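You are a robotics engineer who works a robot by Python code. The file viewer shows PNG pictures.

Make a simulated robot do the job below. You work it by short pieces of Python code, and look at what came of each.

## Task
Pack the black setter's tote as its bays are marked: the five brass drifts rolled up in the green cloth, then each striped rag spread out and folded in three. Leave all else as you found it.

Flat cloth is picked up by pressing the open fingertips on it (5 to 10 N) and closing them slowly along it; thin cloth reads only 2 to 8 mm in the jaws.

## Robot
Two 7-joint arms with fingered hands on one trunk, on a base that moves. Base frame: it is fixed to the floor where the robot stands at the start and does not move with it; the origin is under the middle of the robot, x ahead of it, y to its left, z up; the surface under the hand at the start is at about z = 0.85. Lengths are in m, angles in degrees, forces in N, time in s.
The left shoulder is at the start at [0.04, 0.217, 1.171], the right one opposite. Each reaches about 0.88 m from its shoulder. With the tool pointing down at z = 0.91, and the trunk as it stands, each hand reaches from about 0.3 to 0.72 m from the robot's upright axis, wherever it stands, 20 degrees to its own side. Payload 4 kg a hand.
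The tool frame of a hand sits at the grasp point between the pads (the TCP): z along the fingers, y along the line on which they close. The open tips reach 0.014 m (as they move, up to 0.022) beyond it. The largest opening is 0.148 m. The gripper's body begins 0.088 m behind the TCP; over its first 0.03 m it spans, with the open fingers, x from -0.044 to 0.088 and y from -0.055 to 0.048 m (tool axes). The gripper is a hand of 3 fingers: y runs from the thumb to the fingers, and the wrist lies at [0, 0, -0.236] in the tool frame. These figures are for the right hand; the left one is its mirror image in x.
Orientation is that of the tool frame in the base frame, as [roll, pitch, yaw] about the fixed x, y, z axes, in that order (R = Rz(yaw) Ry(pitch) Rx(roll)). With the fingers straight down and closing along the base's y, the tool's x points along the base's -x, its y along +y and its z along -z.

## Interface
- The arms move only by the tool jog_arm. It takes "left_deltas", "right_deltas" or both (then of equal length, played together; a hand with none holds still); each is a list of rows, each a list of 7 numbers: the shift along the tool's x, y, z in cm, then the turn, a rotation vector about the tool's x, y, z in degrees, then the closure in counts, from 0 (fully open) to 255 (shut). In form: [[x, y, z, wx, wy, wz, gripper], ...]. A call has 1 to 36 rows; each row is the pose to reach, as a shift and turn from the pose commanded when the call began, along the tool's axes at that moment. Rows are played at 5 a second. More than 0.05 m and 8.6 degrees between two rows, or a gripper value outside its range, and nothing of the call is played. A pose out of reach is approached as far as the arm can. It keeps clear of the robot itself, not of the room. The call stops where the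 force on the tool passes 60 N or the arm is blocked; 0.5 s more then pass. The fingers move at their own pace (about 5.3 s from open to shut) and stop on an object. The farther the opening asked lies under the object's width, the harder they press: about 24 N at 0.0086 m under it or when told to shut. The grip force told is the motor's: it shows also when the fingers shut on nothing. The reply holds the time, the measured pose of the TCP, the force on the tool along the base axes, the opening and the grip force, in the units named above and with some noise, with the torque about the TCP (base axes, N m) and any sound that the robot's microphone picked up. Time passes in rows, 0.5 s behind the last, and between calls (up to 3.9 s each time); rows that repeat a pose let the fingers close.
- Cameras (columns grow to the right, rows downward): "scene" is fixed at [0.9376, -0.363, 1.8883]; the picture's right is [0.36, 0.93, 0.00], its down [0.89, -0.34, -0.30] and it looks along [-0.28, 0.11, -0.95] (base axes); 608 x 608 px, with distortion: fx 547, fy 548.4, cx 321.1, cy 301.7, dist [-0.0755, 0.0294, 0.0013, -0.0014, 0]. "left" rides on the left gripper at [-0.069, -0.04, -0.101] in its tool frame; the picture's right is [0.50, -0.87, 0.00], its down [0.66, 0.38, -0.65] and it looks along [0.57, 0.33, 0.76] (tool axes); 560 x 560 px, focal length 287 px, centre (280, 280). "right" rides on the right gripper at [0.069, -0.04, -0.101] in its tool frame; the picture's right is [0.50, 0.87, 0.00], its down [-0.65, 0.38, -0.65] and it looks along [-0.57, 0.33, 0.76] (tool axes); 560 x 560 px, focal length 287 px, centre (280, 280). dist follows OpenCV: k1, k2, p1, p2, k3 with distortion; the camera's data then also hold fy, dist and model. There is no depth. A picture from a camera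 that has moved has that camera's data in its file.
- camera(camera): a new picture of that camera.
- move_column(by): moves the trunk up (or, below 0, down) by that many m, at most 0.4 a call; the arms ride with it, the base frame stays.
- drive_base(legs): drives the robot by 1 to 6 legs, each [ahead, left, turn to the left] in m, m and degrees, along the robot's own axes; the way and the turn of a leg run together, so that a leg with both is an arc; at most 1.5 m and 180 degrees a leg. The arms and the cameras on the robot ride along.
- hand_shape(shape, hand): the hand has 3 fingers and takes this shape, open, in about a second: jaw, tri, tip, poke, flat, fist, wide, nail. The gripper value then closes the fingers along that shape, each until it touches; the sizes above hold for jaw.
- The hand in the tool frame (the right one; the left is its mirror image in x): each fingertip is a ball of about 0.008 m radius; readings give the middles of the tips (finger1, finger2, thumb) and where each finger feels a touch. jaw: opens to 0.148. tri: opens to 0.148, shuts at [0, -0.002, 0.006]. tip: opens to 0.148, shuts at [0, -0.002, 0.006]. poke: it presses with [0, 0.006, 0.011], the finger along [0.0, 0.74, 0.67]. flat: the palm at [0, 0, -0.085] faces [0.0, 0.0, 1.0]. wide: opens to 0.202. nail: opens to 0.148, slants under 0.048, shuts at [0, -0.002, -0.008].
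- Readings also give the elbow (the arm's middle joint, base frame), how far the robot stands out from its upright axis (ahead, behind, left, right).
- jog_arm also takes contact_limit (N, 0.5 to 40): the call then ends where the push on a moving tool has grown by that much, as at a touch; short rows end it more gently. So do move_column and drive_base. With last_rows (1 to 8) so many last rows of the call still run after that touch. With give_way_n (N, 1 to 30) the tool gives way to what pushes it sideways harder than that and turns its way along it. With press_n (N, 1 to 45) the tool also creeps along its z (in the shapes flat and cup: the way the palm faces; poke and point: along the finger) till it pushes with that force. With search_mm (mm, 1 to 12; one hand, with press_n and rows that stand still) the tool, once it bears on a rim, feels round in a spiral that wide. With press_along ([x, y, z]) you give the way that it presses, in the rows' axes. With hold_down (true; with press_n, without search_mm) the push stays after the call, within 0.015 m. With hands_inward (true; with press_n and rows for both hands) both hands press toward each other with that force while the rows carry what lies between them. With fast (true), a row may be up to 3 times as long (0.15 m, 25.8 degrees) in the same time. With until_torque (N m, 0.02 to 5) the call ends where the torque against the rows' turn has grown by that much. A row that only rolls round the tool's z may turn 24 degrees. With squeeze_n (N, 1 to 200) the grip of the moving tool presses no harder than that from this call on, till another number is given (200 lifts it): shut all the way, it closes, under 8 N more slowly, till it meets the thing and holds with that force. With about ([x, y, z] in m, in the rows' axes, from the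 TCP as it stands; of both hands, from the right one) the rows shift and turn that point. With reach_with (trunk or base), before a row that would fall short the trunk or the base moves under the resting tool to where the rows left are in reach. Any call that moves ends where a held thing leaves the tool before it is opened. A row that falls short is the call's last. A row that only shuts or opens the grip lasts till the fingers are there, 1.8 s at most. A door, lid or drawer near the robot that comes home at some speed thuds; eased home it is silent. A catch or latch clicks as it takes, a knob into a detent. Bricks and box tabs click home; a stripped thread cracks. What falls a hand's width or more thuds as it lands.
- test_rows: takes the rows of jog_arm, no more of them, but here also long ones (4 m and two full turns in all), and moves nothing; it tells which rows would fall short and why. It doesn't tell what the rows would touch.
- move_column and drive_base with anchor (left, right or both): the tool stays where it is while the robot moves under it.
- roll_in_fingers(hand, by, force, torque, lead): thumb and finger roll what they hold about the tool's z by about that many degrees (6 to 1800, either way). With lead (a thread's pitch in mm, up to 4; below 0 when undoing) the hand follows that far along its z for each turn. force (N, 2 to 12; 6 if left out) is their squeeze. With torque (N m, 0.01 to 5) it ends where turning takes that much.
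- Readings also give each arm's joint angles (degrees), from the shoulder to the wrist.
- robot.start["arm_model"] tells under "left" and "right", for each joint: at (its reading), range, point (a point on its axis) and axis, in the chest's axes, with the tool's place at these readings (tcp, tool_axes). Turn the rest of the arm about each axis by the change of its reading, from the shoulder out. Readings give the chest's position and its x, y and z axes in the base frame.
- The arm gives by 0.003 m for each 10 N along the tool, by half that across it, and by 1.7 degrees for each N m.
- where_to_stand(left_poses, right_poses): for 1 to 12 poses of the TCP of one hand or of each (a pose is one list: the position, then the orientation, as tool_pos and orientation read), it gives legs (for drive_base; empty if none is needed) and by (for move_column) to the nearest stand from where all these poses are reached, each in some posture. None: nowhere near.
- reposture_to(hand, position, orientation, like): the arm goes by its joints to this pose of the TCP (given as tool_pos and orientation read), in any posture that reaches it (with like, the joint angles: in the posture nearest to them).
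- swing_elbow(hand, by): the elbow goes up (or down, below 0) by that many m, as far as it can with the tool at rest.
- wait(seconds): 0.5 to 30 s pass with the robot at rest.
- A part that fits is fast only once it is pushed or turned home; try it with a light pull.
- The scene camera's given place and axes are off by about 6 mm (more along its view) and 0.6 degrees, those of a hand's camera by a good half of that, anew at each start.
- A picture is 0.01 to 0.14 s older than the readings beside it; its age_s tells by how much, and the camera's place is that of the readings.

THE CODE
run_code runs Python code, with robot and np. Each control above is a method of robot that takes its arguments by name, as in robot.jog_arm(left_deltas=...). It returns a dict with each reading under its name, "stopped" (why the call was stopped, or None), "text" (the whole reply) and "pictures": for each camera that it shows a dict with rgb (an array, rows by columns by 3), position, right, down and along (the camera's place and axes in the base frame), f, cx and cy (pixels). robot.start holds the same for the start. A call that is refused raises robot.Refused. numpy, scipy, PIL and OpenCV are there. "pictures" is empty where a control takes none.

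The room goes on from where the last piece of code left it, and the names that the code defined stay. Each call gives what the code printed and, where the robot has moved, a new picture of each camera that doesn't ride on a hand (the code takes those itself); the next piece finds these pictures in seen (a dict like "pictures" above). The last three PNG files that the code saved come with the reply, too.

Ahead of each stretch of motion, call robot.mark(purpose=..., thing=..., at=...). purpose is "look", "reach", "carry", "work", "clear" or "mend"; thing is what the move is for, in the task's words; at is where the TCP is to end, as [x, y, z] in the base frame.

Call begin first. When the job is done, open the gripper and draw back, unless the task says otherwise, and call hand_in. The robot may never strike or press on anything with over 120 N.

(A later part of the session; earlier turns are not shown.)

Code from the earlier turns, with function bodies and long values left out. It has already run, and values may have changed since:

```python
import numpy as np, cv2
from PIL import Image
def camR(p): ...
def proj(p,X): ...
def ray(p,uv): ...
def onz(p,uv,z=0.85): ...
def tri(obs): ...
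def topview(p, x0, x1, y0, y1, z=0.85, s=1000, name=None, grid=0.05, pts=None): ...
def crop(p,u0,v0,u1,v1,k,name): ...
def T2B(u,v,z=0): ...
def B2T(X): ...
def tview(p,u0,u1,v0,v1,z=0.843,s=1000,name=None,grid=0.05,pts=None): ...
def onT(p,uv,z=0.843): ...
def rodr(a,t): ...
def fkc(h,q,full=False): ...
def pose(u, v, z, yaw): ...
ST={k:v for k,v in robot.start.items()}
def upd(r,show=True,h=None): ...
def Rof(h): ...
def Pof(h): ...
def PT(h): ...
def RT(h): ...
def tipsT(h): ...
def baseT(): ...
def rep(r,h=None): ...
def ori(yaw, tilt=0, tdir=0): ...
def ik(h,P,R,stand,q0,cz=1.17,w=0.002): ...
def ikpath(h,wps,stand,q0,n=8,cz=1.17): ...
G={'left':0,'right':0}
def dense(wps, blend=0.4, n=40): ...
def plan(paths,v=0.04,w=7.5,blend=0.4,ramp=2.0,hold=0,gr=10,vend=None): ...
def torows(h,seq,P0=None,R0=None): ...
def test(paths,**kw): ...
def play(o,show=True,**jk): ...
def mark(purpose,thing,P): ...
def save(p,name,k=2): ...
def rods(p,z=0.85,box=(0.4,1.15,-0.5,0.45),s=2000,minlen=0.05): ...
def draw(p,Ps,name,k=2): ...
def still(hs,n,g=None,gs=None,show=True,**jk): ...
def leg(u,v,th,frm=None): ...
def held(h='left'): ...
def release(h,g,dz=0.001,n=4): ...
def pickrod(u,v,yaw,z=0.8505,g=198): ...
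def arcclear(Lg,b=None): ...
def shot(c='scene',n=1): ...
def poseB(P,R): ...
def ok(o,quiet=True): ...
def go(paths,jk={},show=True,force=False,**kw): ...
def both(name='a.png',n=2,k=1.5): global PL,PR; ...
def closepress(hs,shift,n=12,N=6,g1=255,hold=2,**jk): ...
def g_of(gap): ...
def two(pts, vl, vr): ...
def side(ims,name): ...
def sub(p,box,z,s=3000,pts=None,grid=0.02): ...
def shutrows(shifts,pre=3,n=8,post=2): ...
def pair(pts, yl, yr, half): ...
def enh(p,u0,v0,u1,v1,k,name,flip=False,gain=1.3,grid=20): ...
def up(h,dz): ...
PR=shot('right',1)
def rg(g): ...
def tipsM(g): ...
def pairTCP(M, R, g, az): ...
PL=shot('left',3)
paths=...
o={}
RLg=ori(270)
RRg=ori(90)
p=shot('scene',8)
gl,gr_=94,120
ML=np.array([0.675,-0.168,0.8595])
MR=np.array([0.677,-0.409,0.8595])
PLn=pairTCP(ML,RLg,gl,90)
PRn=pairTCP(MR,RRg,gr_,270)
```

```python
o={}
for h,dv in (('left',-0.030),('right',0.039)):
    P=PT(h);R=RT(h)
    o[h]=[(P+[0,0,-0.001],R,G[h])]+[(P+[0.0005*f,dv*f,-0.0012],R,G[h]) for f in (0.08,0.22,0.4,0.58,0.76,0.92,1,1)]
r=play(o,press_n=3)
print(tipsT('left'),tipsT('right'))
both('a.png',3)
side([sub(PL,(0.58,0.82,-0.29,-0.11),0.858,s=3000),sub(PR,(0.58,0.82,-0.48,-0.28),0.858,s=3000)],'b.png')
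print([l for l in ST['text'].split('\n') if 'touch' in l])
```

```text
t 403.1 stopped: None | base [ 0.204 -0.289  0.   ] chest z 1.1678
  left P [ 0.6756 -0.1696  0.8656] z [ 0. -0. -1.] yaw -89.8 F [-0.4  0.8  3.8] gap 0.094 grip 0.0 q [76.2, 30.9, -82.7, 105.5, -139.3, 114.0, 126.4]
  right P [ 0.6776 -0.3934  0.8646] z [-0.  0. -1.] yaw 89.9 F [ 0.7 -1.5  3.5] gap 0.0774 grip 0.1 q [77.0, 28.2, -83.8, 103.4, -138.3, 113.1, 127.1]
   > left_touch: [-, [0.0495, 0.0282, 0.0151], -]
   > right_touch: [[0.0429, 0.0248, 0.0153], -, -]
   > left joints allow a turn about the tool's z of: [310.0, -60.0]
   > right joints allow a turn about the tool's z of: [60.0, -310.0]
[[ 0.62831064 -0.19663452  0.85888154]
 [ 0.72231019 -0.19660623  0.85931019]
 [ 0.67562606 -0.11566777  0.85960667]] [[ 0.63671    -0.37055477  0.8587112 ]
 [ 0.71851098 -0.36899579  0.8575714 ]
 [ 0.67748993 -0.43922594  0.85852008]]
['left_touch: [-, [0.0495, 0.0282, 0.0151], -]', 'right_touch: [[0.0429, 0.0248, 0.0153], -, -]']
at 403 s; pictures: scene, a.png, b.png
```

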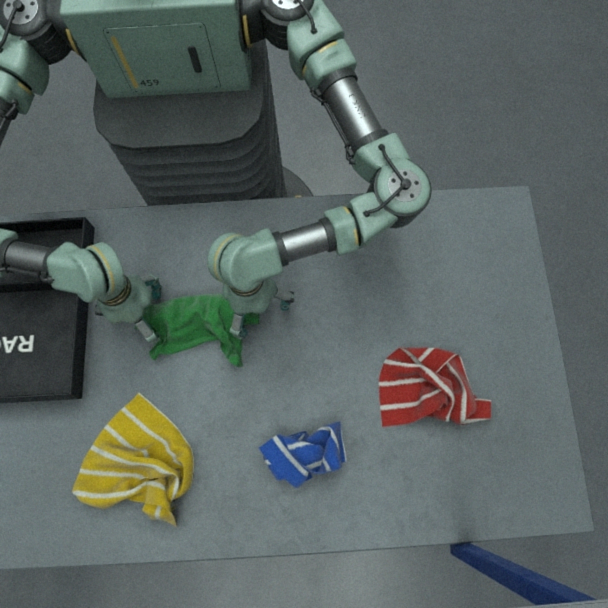

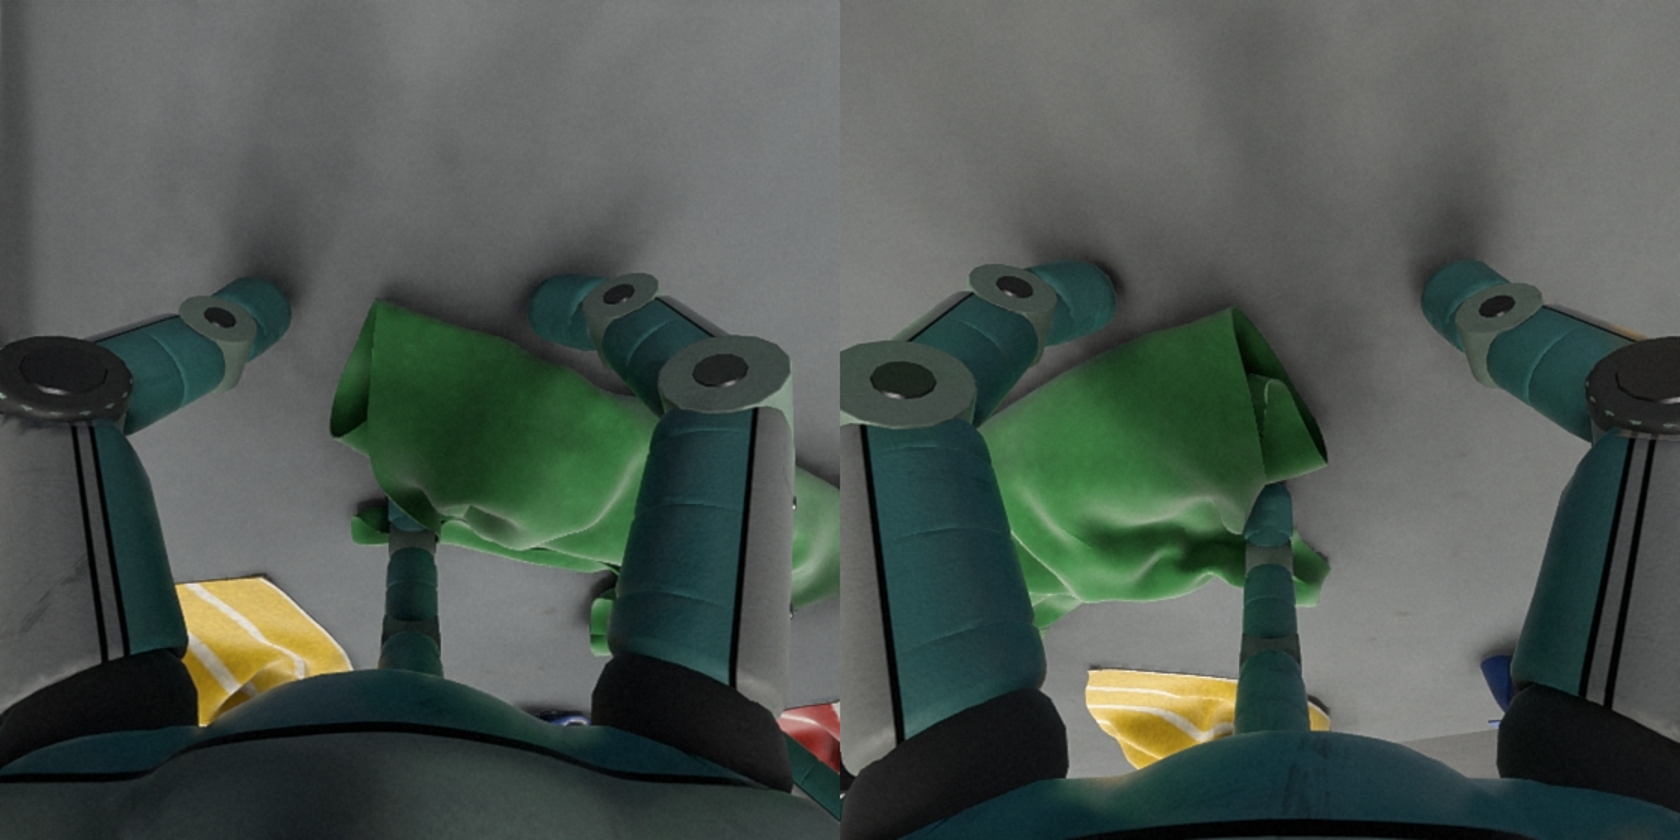

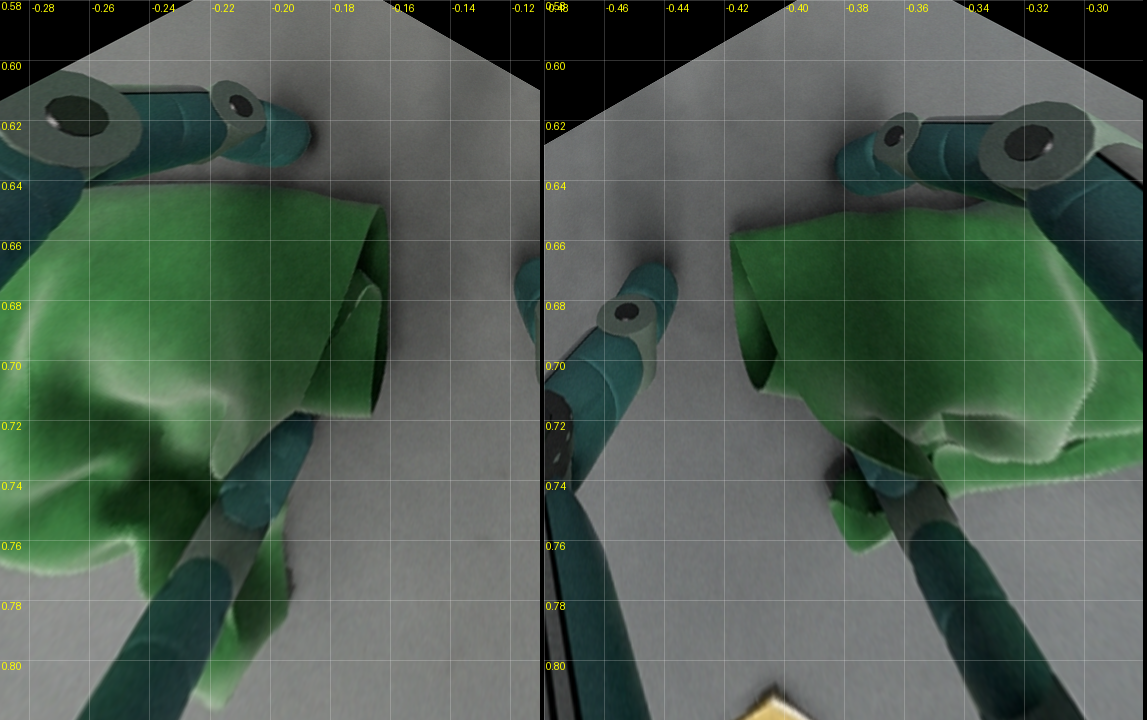

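```python
mark('work','rolled green cloth',(0.676,-0.283,0.864))
o={}
for h,dv,n in (('left',-0.0135,10),('right',0.0095,7)):
    P=PT(h);R=RT(h)
    o[h]=[(P,R,G[h])]+[(P+[0,dv*min(1,k/n),0],R,255) for k in range(1,15)]
r=play(o,press_n=7)
print(tipsT('left'),tipsT('right'))
both('a.png',3)
p=shot('scene',8)
side([sub(p,(0.58,0.82,-0.44,-0.13),0.86,s=3000),sub(PL,(0.58,0.82,-0.29,-0.13),0.858,s=3000),sub(PR,(0.58,0.82,-0.44,-0.28),0.858,s=3000)],'b.png')
print([l for l in ST['text'].split('\n') if 'touch' in l])
```

```text
t 406.8 stopped: None | base [ 0.204 -0.289  0.   ] chest z 1.1678
  left P [ 0.6756 -0.1813  0.8658] z [ 0.    0.01 -1.  ] yaw -89.7 F [-0.3  5.3  8.8] gap 0.0304 grip 17.0 q [76.5, 28.8, -83.1, 104.5, -139.8, 114.6, 127.2]
  right P [ 0.6784 -0.3846  0.864 ] z [ 0. -0. -1.] yaw 89.7 F [ 0.4 -7.6  2.4] gap 0.014 grip 23.9 q [76.9, 27.0, -83.9, 102.8, -138.8, 113.1, 127.8]
   > left_mean force: [0.5, 2.59, 7.14]
   > left_touch: [[-0.0304, 0.0219, 0.0151], -, [-0.0002, -0.0063, 0.0114]]
   > right_mean force: [0.86, -2.35, 6.69]
   > right_touch: [-, [-0.0183, 0.0119, 0.0132], [-0.0032, 0.0062, 0.0054]]
   > left joints allow a turn about the tool's z of: [320.0, -60.0]
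   > right joints allow a turn about the tool's z of: [60.0, -320.0]
[[ 0.64316351 -0.19981635  0.85905795]
 [ 0.71096621 -0.20036272  0.85948833]
 [ 0.67552002 -0.1731542   0.86035637]] [[ 0.65360314 -0.37433194  0.8603131 ]
 [ 0.70110569 -0.37478067  0.85917892]
 [ 0.67836093 -0.38256169  0.86019967]]
['left_touch: [[-0.0304, 0.0219, 0.0151], -, [-0.0002, -0.0063, 0.0114]]', 'right_touch: [-, [-0.0183, 0.0119, 0.0132], [-0.0032, 0.0062, 0.0054]]']
at 408 s; pictures: scene, a.png, b.png
```

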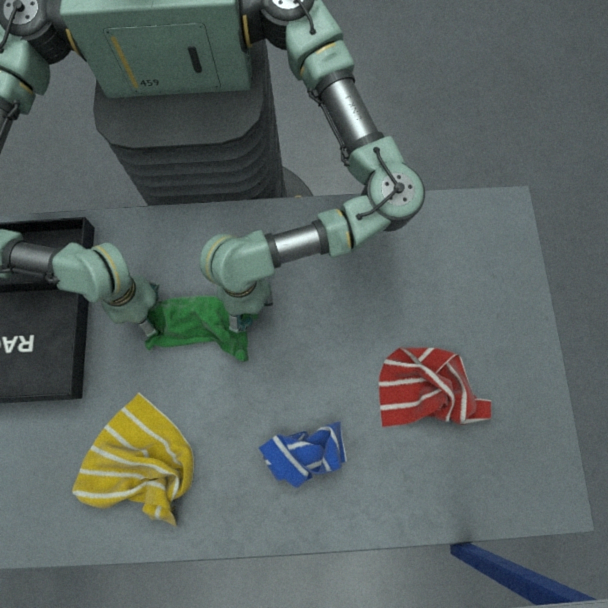

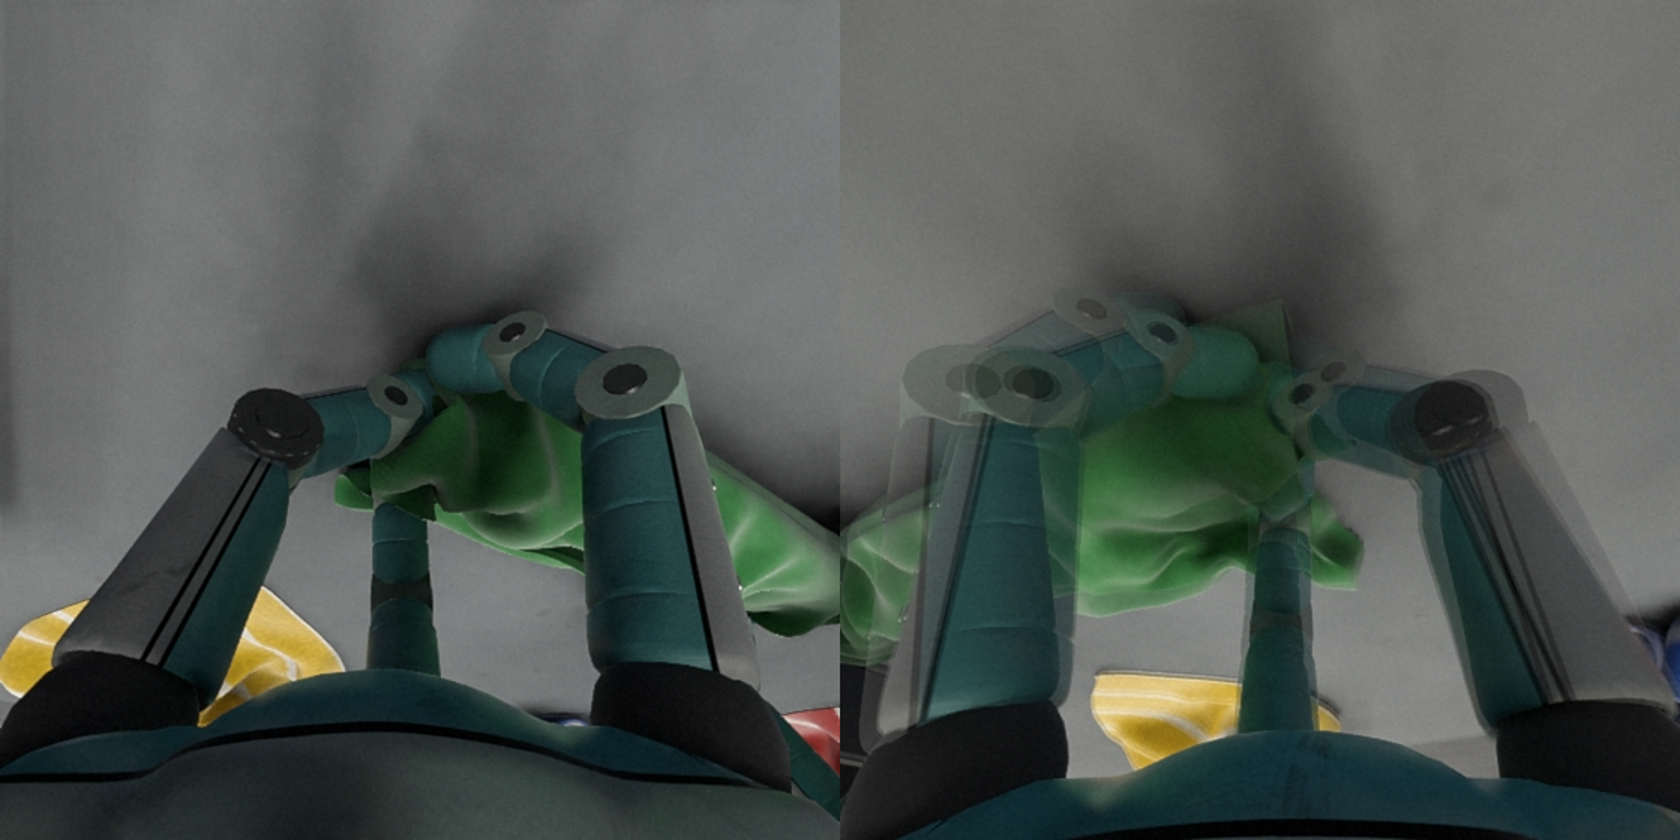

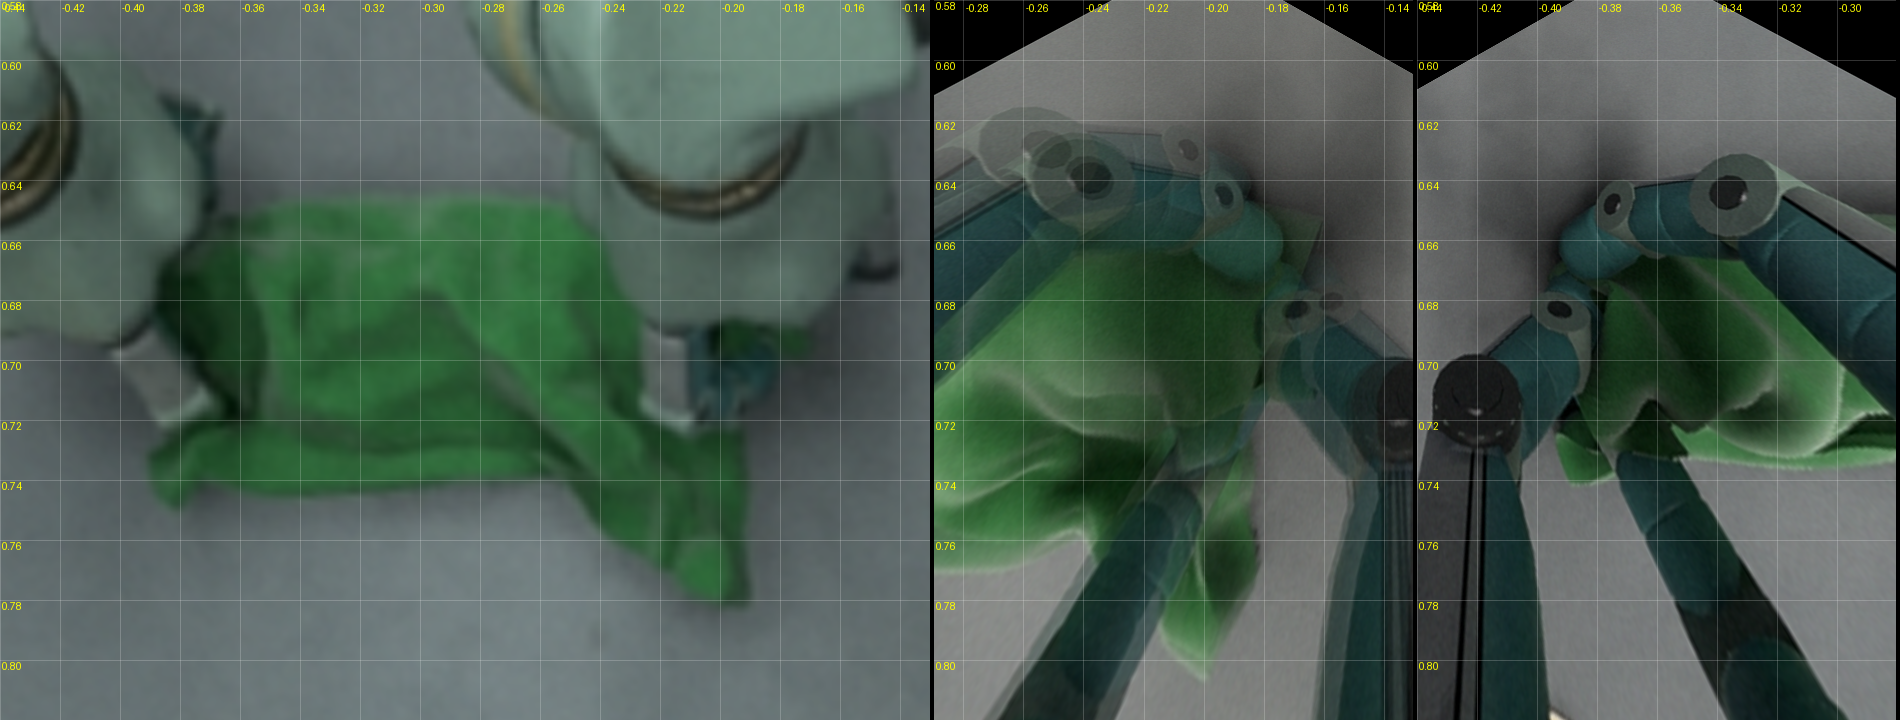

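```python
upd(robot.wait(seconds=0.5))
print(tipsT('left'),tipsT('right'))
both('a.png',3)
p=shot('scene',8)
side([sub(p,(0.58,0.82,-0.44,-0.13),0.86,s=3000),sub(PL,(0.58,0.82,-0.29,-0.13),0.858,s=3000),sub(PR,(0.58,0.82,-0.44,-0.28),0.858,s=3000)],'b.png')
```

```text
t 408.1 stopped: None | base [ 0.204 -0.289  0.   ] chest z 1.1678
  left P [ 0.676  -0.179   0.8642] z [ 0.01  0.01 -1.  ] yaw -89.5 F [ 1.6 11.2  7.2] gap 0.0153 grip 23.9 q [76.4, 29.1, -83.1, 104.7, -140.0, 114.5, 127.3]
  right P [ 0.678  -0.3871  0.8626] z [-0.   -0.01 -1.  ] yaw 89.6 F [  0.6 -10.4   3.6] gap 0.0086 grip 24.5 q [76.9, 27.1, -84.1, 102.7, -138.8, 113.3, 127.7]
   > left_mean force: [2.61, 11.02, 5.29]
   > left_touch: [-, [0.0169, 0.0061, 0.0038], [0.0033, 0.0048, 0.0046]]
   > right_mean force: [-2.65, -9.71, 3.52]
   > right_touch: [[0.0093, 0.0102, 0.0031], -, [0.0012, 0.0097, 0.0032]]
[[ 0.6607098  -0.18431828  0.86377453]
 [ 0.70032931 -0.18535681  0.86216975]
 [ 0.67599295 -0.18086308  0.86138356]] [[ 0.66372556 -0.38142551  0.86109566]
 [ 0.69330503 -0.38404095  0.85935659]
 [ 0.67781754 -0.38272181  0.86147733]]
at 412 s; pictures: scene, a.png, b.png
```

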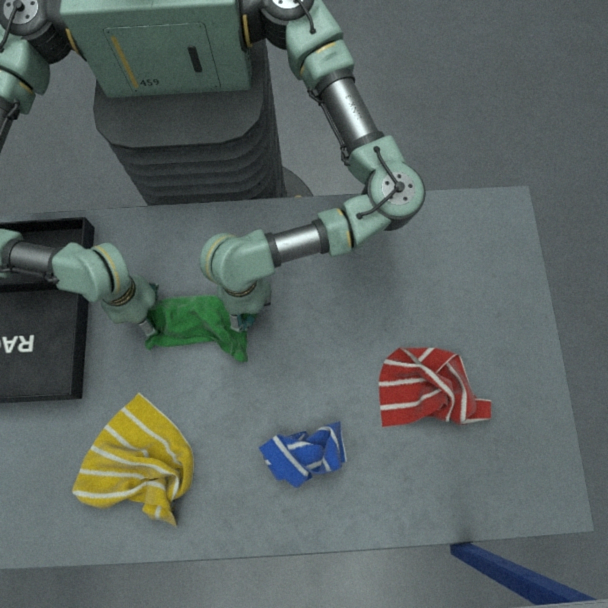

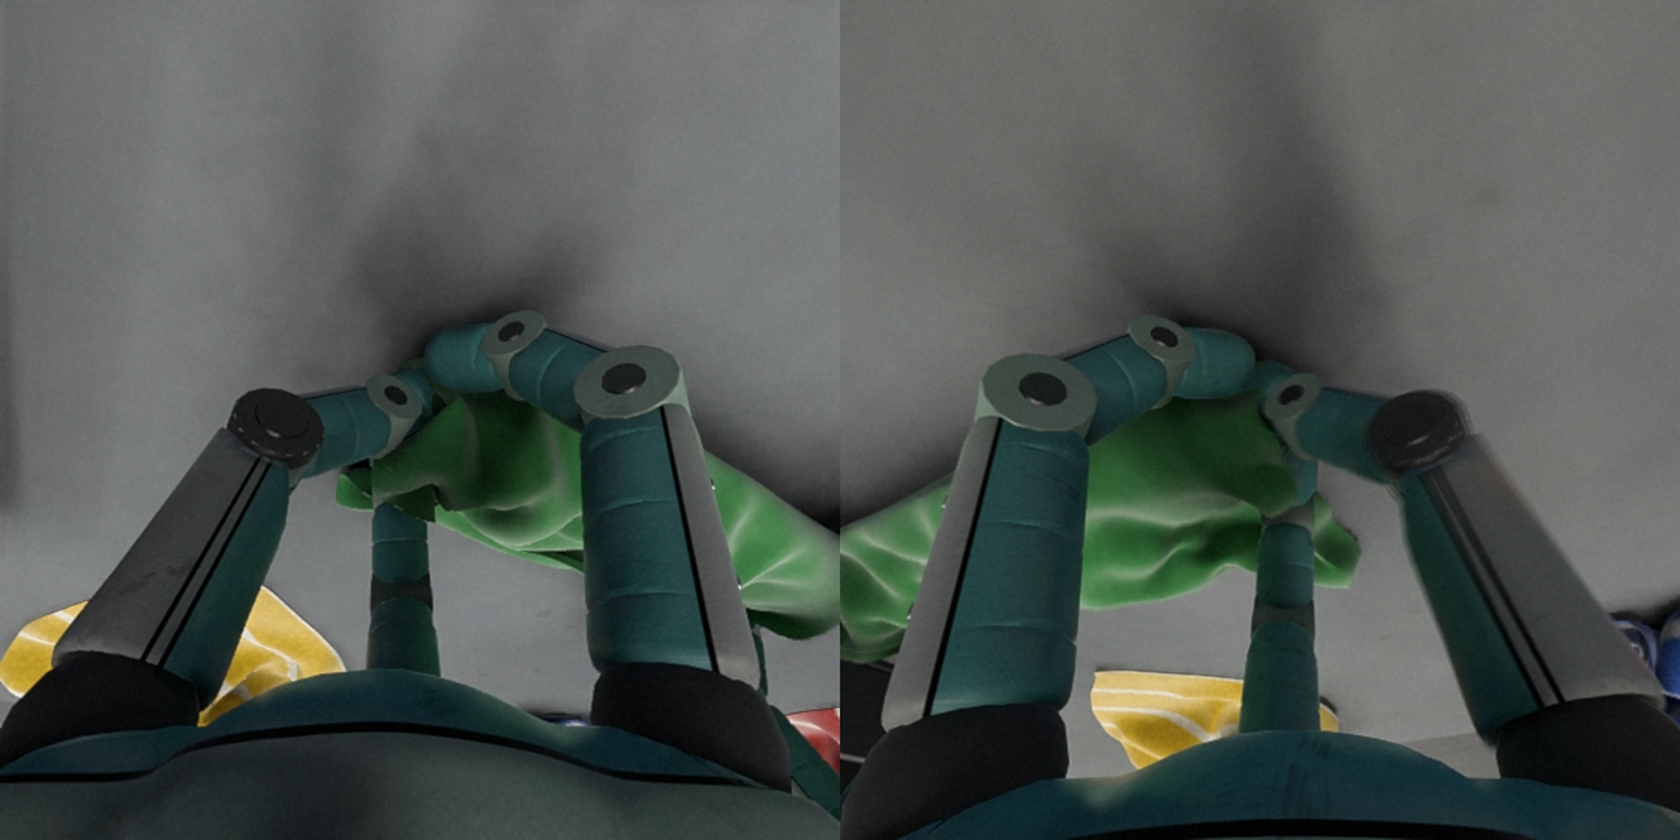

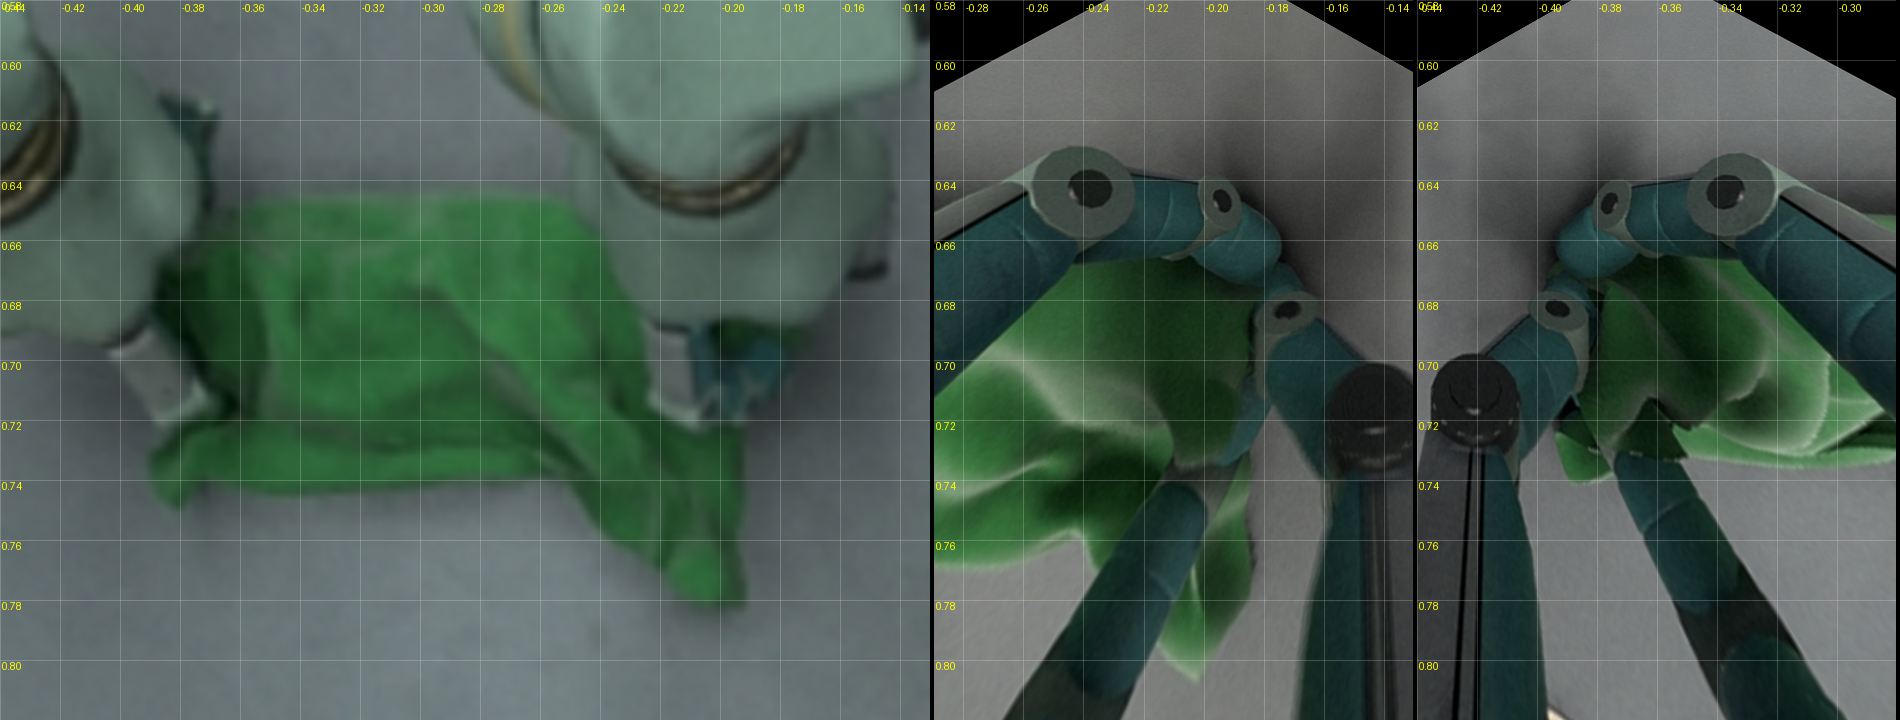

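```python
mark('carry','rolled green cloth',(0.677,-0.283,0.88))
go({'left':[up('left',0.017)],'right':[up('right',0.018)]},v=0.004,ramp=1,hold=3)
print(tipsT('left'),tipsT('right'))
both('a.png',3)
p=shot('scene',8)
side([sub(p,(0.58,0.82,-0.44,-0.13),0.87,s=3000)],'b.png')
```

```text
t 414.3 stopped: None | base [ 0.204 -0.289  0.   ] chest z 1.1678
  left P [ 0.6759 -0.1836  0.879 ] z [ 0.    0.01 -1.  ] yaw -89.9 F [-0.8  0.1 -0.3] gap 0.002 grip 23.9 q [78.0, 28.7, -82.7, 105.1, -138.9, 115.8, 127.1]
  right P [ 0.6779 -0.3837  0.8789] z [-0. -0. -1.] yaw 89.8 F [ 0.2  0.8 -3.2] gap 0.0018 grip 23.6 q [78.7, 26.9, -83.5, 103.5, -137.7, 114.7, 127.6]
   > left_mean force: [-0.58, 0.12, -0.07]
   > right_mean force: [0.32, 0.62, -3.09]
   > left joints allow a turn about the tool's z of: [310.0, -60.0]
   > right joints allow a turn about the tool's z of: [60.0, -310.0]
[[ 0.67115533 -0.18115201  0.88060486]
 [ 0.68064816 -0.17954855  0.88312978]
 [ 0.67598648 -0.20497523  0.88658853]] [[ 0.66834723 -0.38333398  0.88001623]
 [ 0.68343508 -0.38628858  0.87889494]
 [ 0.67843667 -0.36145601  0.88746053]]
at 414 s; pictures: scene, a.png, b.png
```

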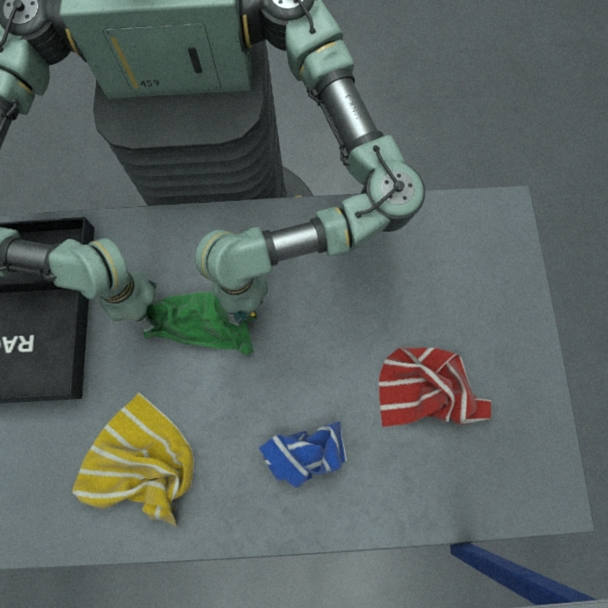

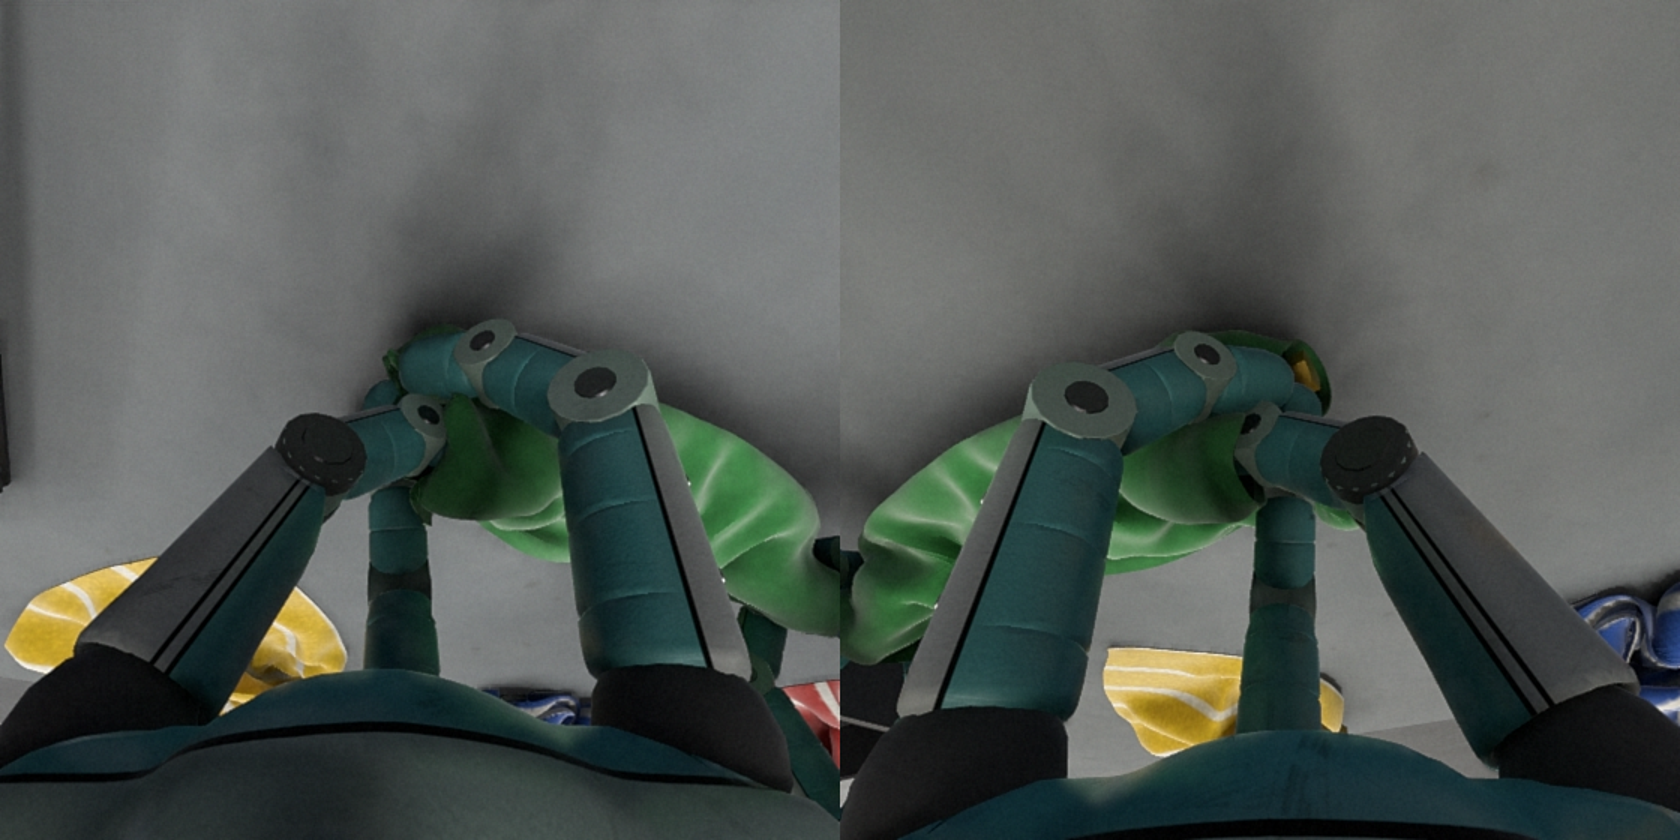

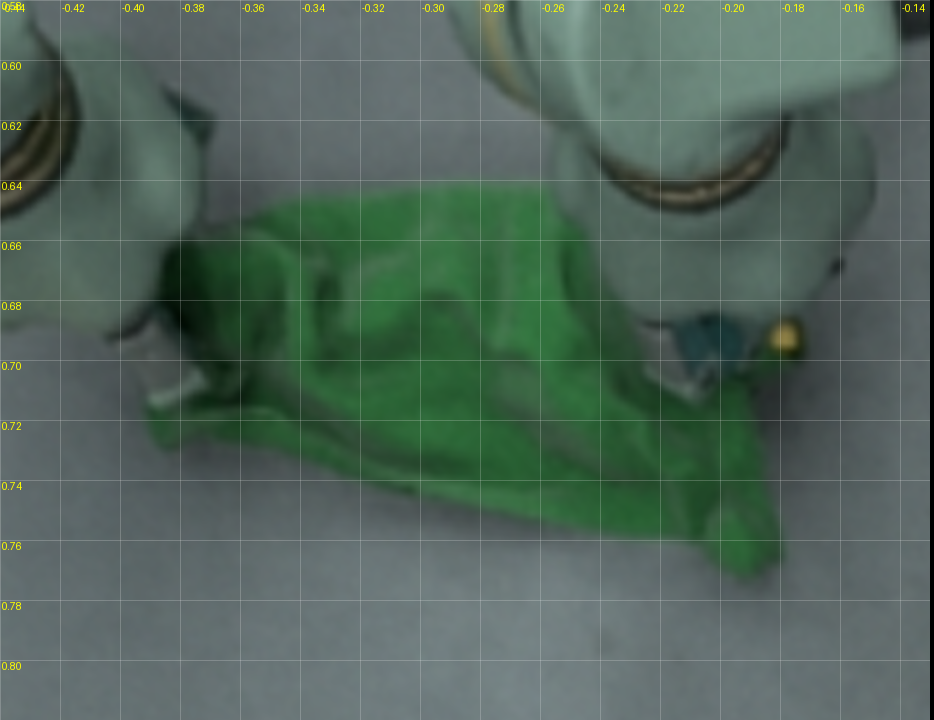

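```python
PL=shot('left',10);PR=shot('right',10)
def zoom(p,box,k=4,gain=1.8):
    a=p['rgb'][box[1]:box[3],box[0]:box[2]].astype(float)
    a=255*np.clip(a*gain/255,0,1)**0.8
    return np.array(Image.fromarray(a.astype(np.uint8)).resize(((box[2]-box[0])*k,(box[3]-box[1])*k),Image.LANCZOS))
side([zoom(PR,(190,190,400,400)),zoom(PL,(160,190,370,400))],'a.png')
```

```text
at 414 s; pictures: a.png
```

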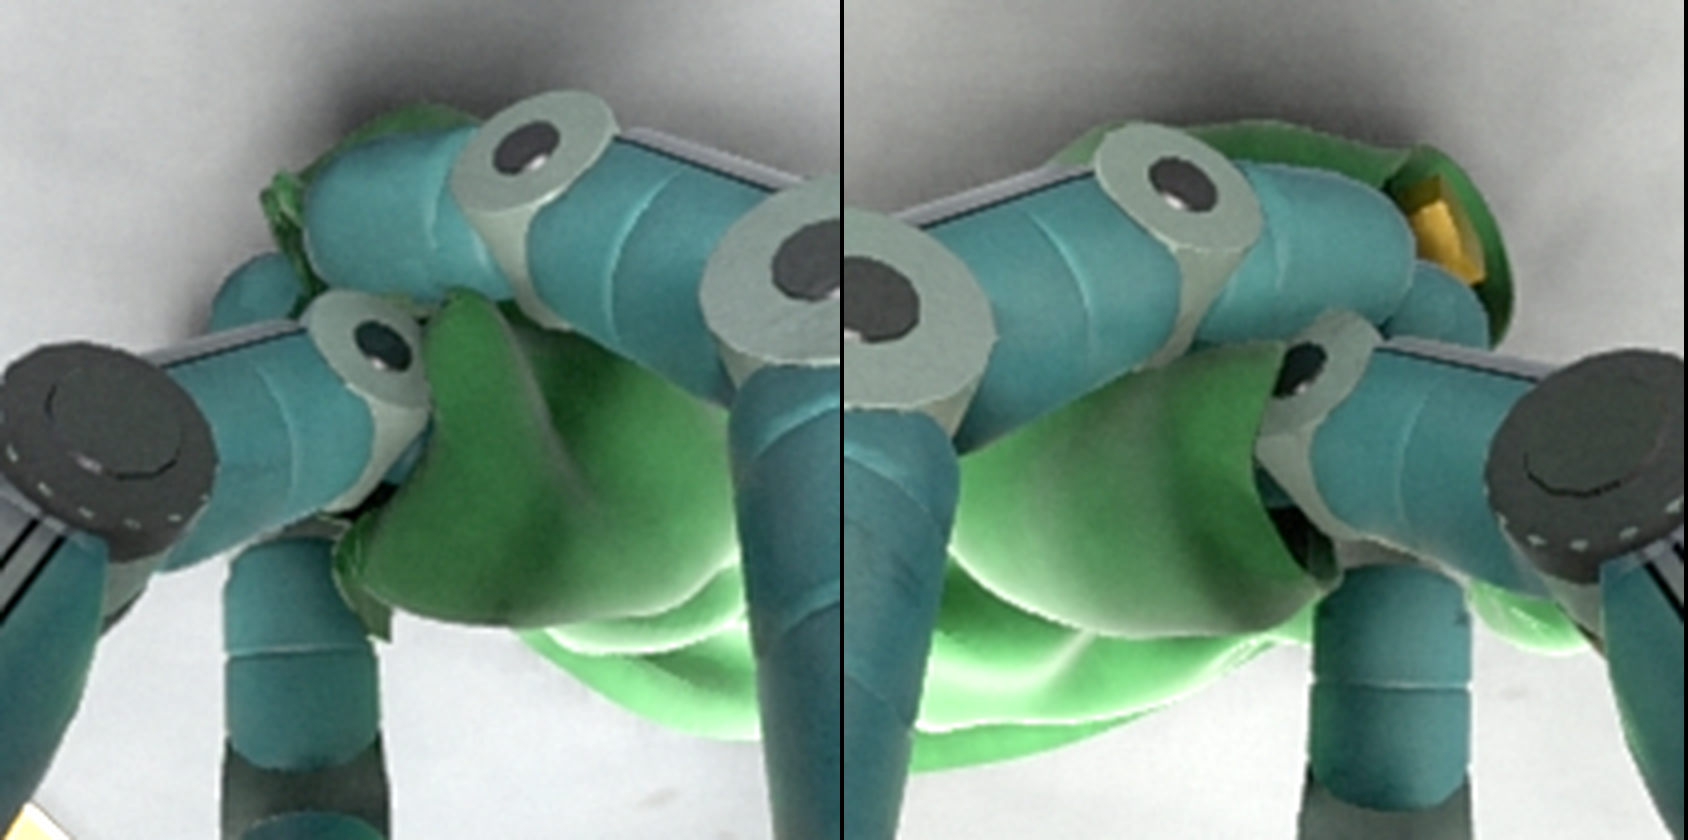

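```python
go({'left':[up('left',0.014)],'right':[up('right',0.009)]},v=0.004,ramp=1,hold=3)
print(tipsT('left'),tipsT('right'))
both('b.png',5)
side([zoom(PR,(190,190,400,400)),zoom(PL,(160,190,370,400))],'a.png')
```

```text
t 416.0 stopped: None | base [ 0.204 -0.289  0.   ] chest z 1.1678
  left P [ 0.676  -0.183   0.8927] z [ 0.    0.01 -1.  ] yaw -89.8 F [-0.1 -0.3  0. ] gap 0.0017 grip 24.0 q [79.5, 28.9, -82.2, 105.5, -137.9, 117.0, 126.8]
  right P [ 0.6781 -0.3835  0.888 ] z [-0. -0. -1.] yaw 89.8 F [-0.1  0.4 -1.9] gap 0.0016 grip 23.9 q [79.7, 26.9, -83.3, 103.6, -137.1, 115.5, 127.5]
   > left_mean force: [-0.45, -0.38, -0.02]
   > right_mean force: [-0.04, 0.34, -2.04]
   > left joints allow a turn about the tool's z of: [310.0, -60.0]
   > right joints allow a turn about the tool's z of: [60.0, -310.0]
[[ 0.67125554 -0.1804976   0.89430486]
 [ 0.68074555 -0.17887758  0.89682978]
 [ 0.67612826 -0.20431235  0.90028853]] [[ 0.66760259 -0.38467486  0.88922042]
 [ 0.68389496 -0.38693156  0.88929581]
 [ 0.6779901  -0.36279985  0.8955642 ]]
at 416 s; pictures: scene, b.png, a.png
```

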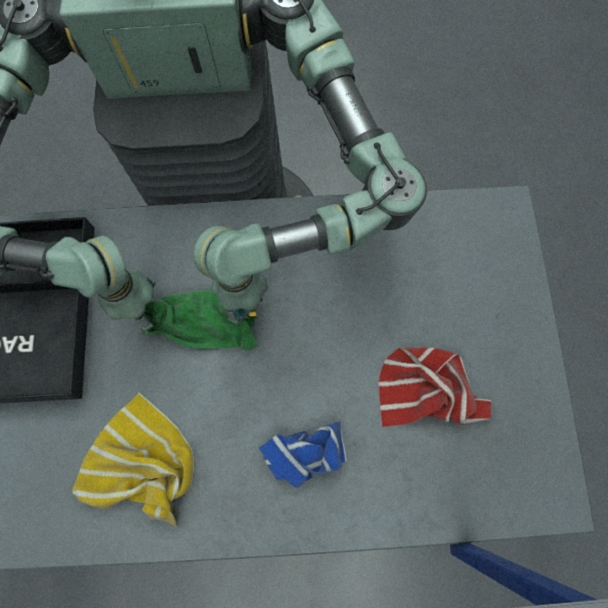

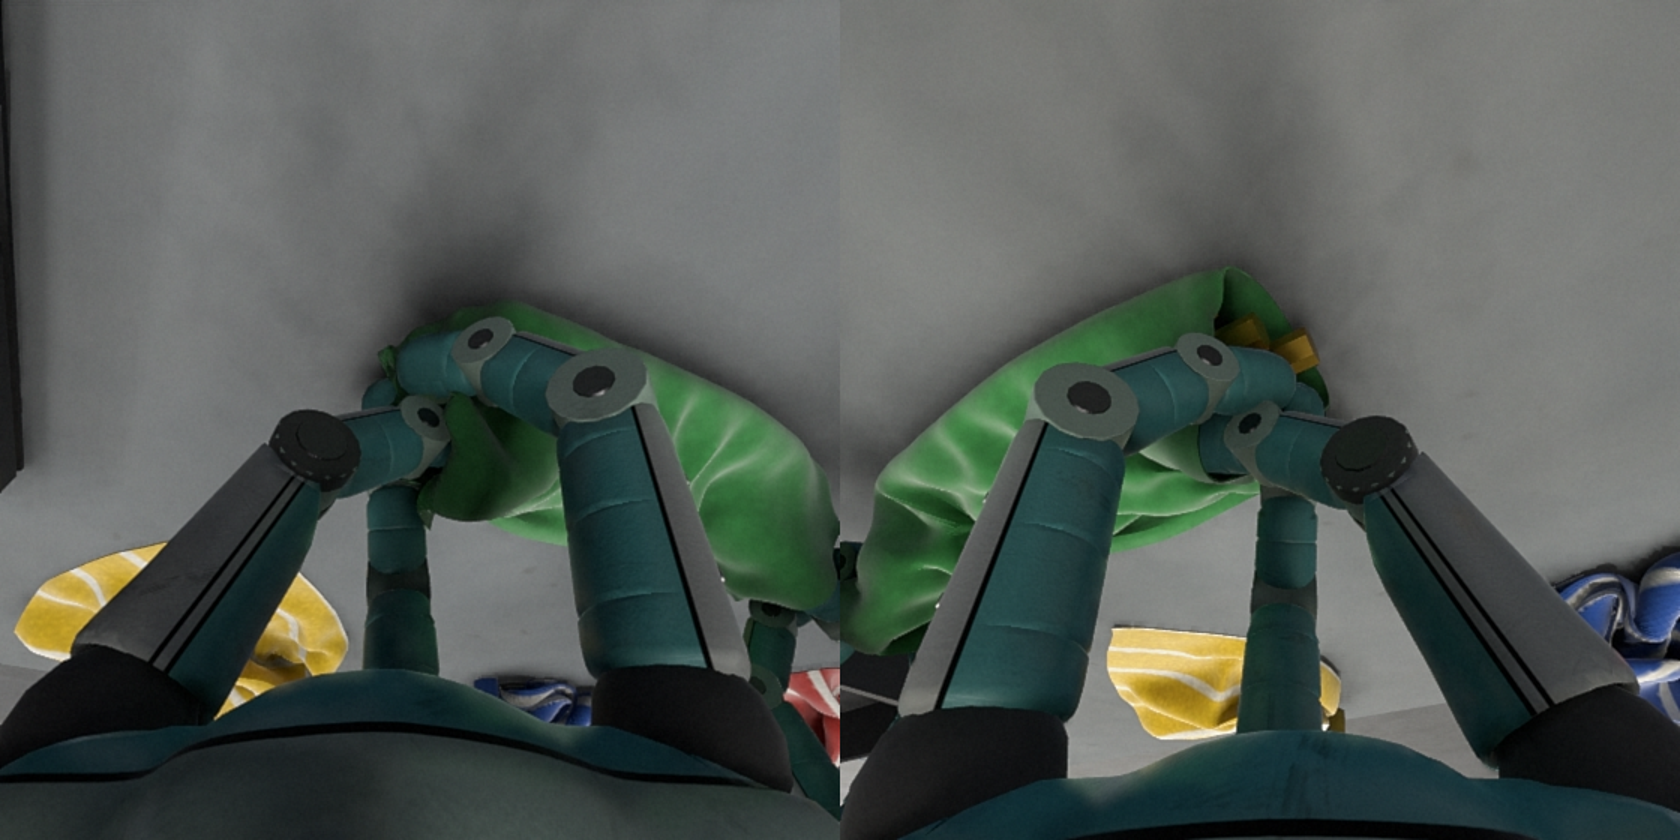

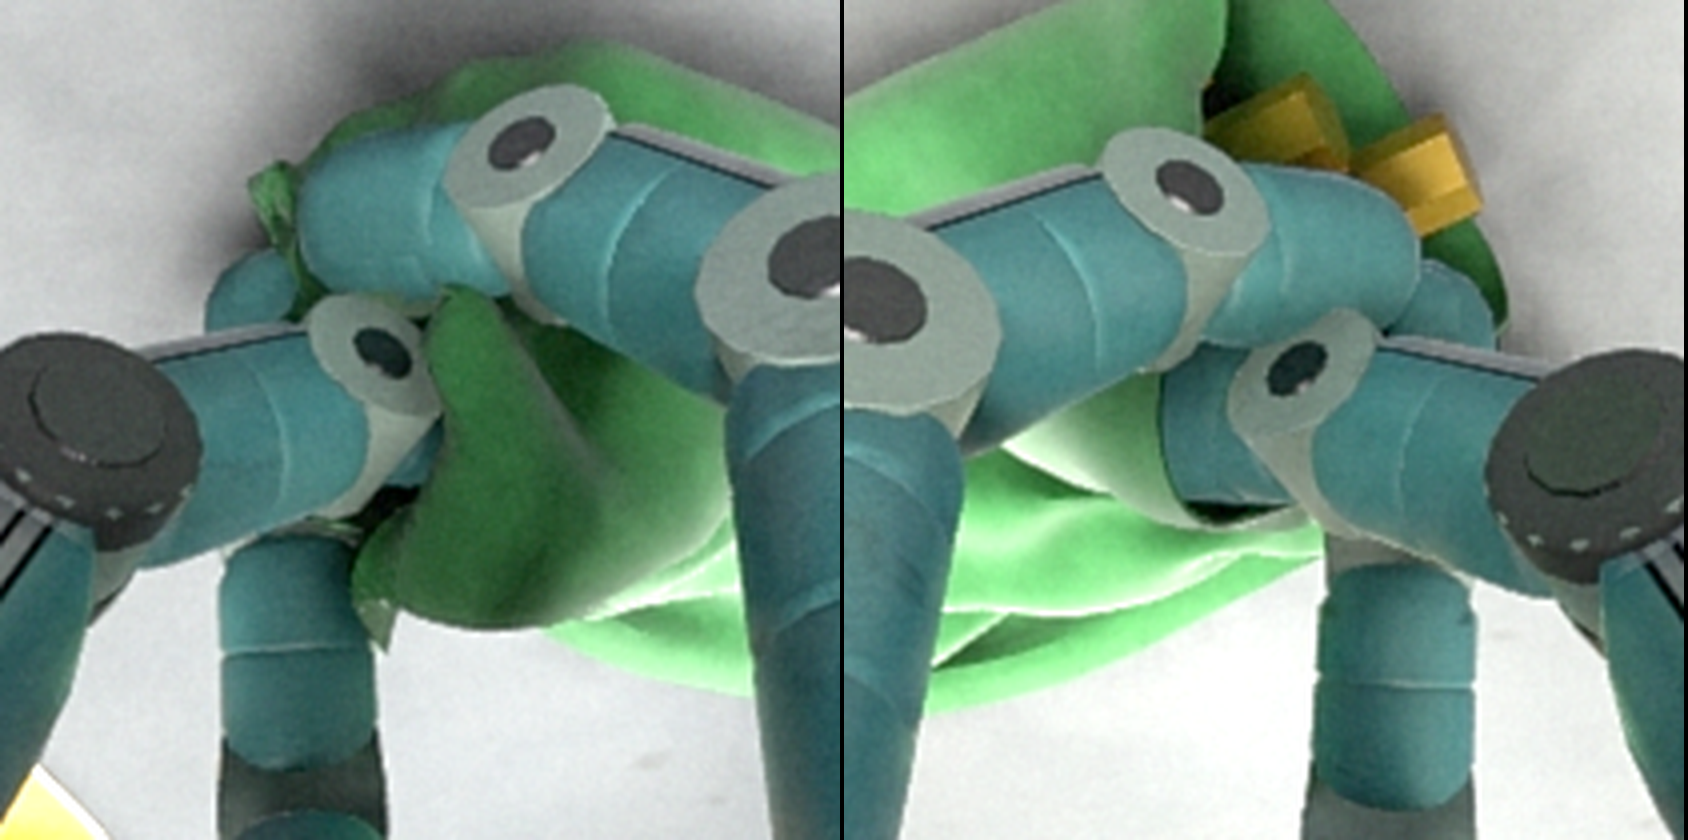

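```python
mark('mend','rolled green cloth',(0.677,-0.283,0.92))
Pl=PT('left');Pr=PT('right')
o={'left':[(Pl+[0,dv,dz],RLg,g) for dv,dz,g in ((0.001,-0.002,255),(0.002,-0.004,255),(0.003,-0.006,255),(0.004,-0.007,255),(0.005,-0.007,235),(0.007,-0.007,215),(0.010,-0.007,195),(0.013,-0.006,190),(0.016,-0.005,190),(0.019,-0.003,190),(0.022,0,190),(0.024,0.004,190),(0.025,0.008,190))],
   'right':[(Pr+[0,-dv,dz],RRg,g) for dv,dz,g in ((0.001,-0.003,255),(0.002,-0.007,255),(0.003,-0.010,255),(0.004,-0.011,255),(0.005,-0.011,235),(0.007,-0.011,215),(0.010,-0.011,195),(0.013,-0.010,190),(0.016,-0.009,190),(0.019,-0.007,190),(0.022,-0.003,190),(0.024,0.003,190),(0.025,0.009,190))]}
play(o)
go({'left':[((0.672,-0.150,0.94),RLg,170)],'right':[((0.674,-0.415,0.94),RRg,170)]},v=0.015,ramp=1,hold=2)
both('a.png',3)
p=shot('scene',8)
side([sub(p,(0.58,0.82,-0.44,-0.13),0.86,s=3000),sub(PL,(0.58,0.82,-0.29,-0.13),0.86,s=3000),sub(PR,(0.58,0.82,-0.44,-0.28),0.86,s=3000)],'b.png')
```

```text
t 416.9 stopped: stopped in row 2 (left hand): the held thing left the tool; the commanded pose is now the measured one | base [ 0.204 -0.289  0.   ] chest z 1.1678
  left P [ 0.6758 -0.182   0.8903] z [ 0. -0. -1.] yaw -89.9 F [-0.2  0.2 -0.1] gap 0.0017 grip 23.9 q [79.0, 29.2, -81.9, 105.5, -137.8, 116.5, 126.6]
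  right P [ 0.678  -0.385   0.8845] z [-0. -0. -1.] yaw 89.8 F [-0.4  0.3 -1. ] gap 0.0016 grip 24.2 q [79.3, 27.1, -83.4, 103.6, -137.2, 115.1, 127.4]
   > left joints allow a turn about the tool's z of: [310.0, -60.0]
   > right joints allow a turn about the tool's z of: [60.0, -310.0]
   > stopped in row 2 (left hand): the held thing left the tool; the commanded pose is now the measured one
t 418.7 stopped: None | base [ 0.204 -0.289  0.   ] chest z 1.1678
  left P [ 0.6722 -0.1504  0.9396] z [ 0. -0. -1.] yaw -89.8 F [-0.7 -0.7 -0.1] gap 0.0485 grip 0.1 q [84.5, 34.1, -80.4, 108.5, -133.6, 120.3, 123.2]
  right P [ 0.6737 -0.4153  0.94  ] z [-0. -0. -1.] yaw 89.8 F [-0.  -0.3 -0.3] gap 0.0489 grip 0.0 q [85.4, 31.8, -81.6, 107.0, -132.8, 119.5, 124.1]
   > left_mean force: [-0.76, -0.21, 0.03]
   > right_mean force: [-0.15, -0.45, 0.02]
   > left joints allow a turn about the tool's z of: [310.0, -70.0]
   > right joints allow a turn about the tool's z of: [70.0, -310.0]
at 419 s; pictures: scene, a.png, b.png
```

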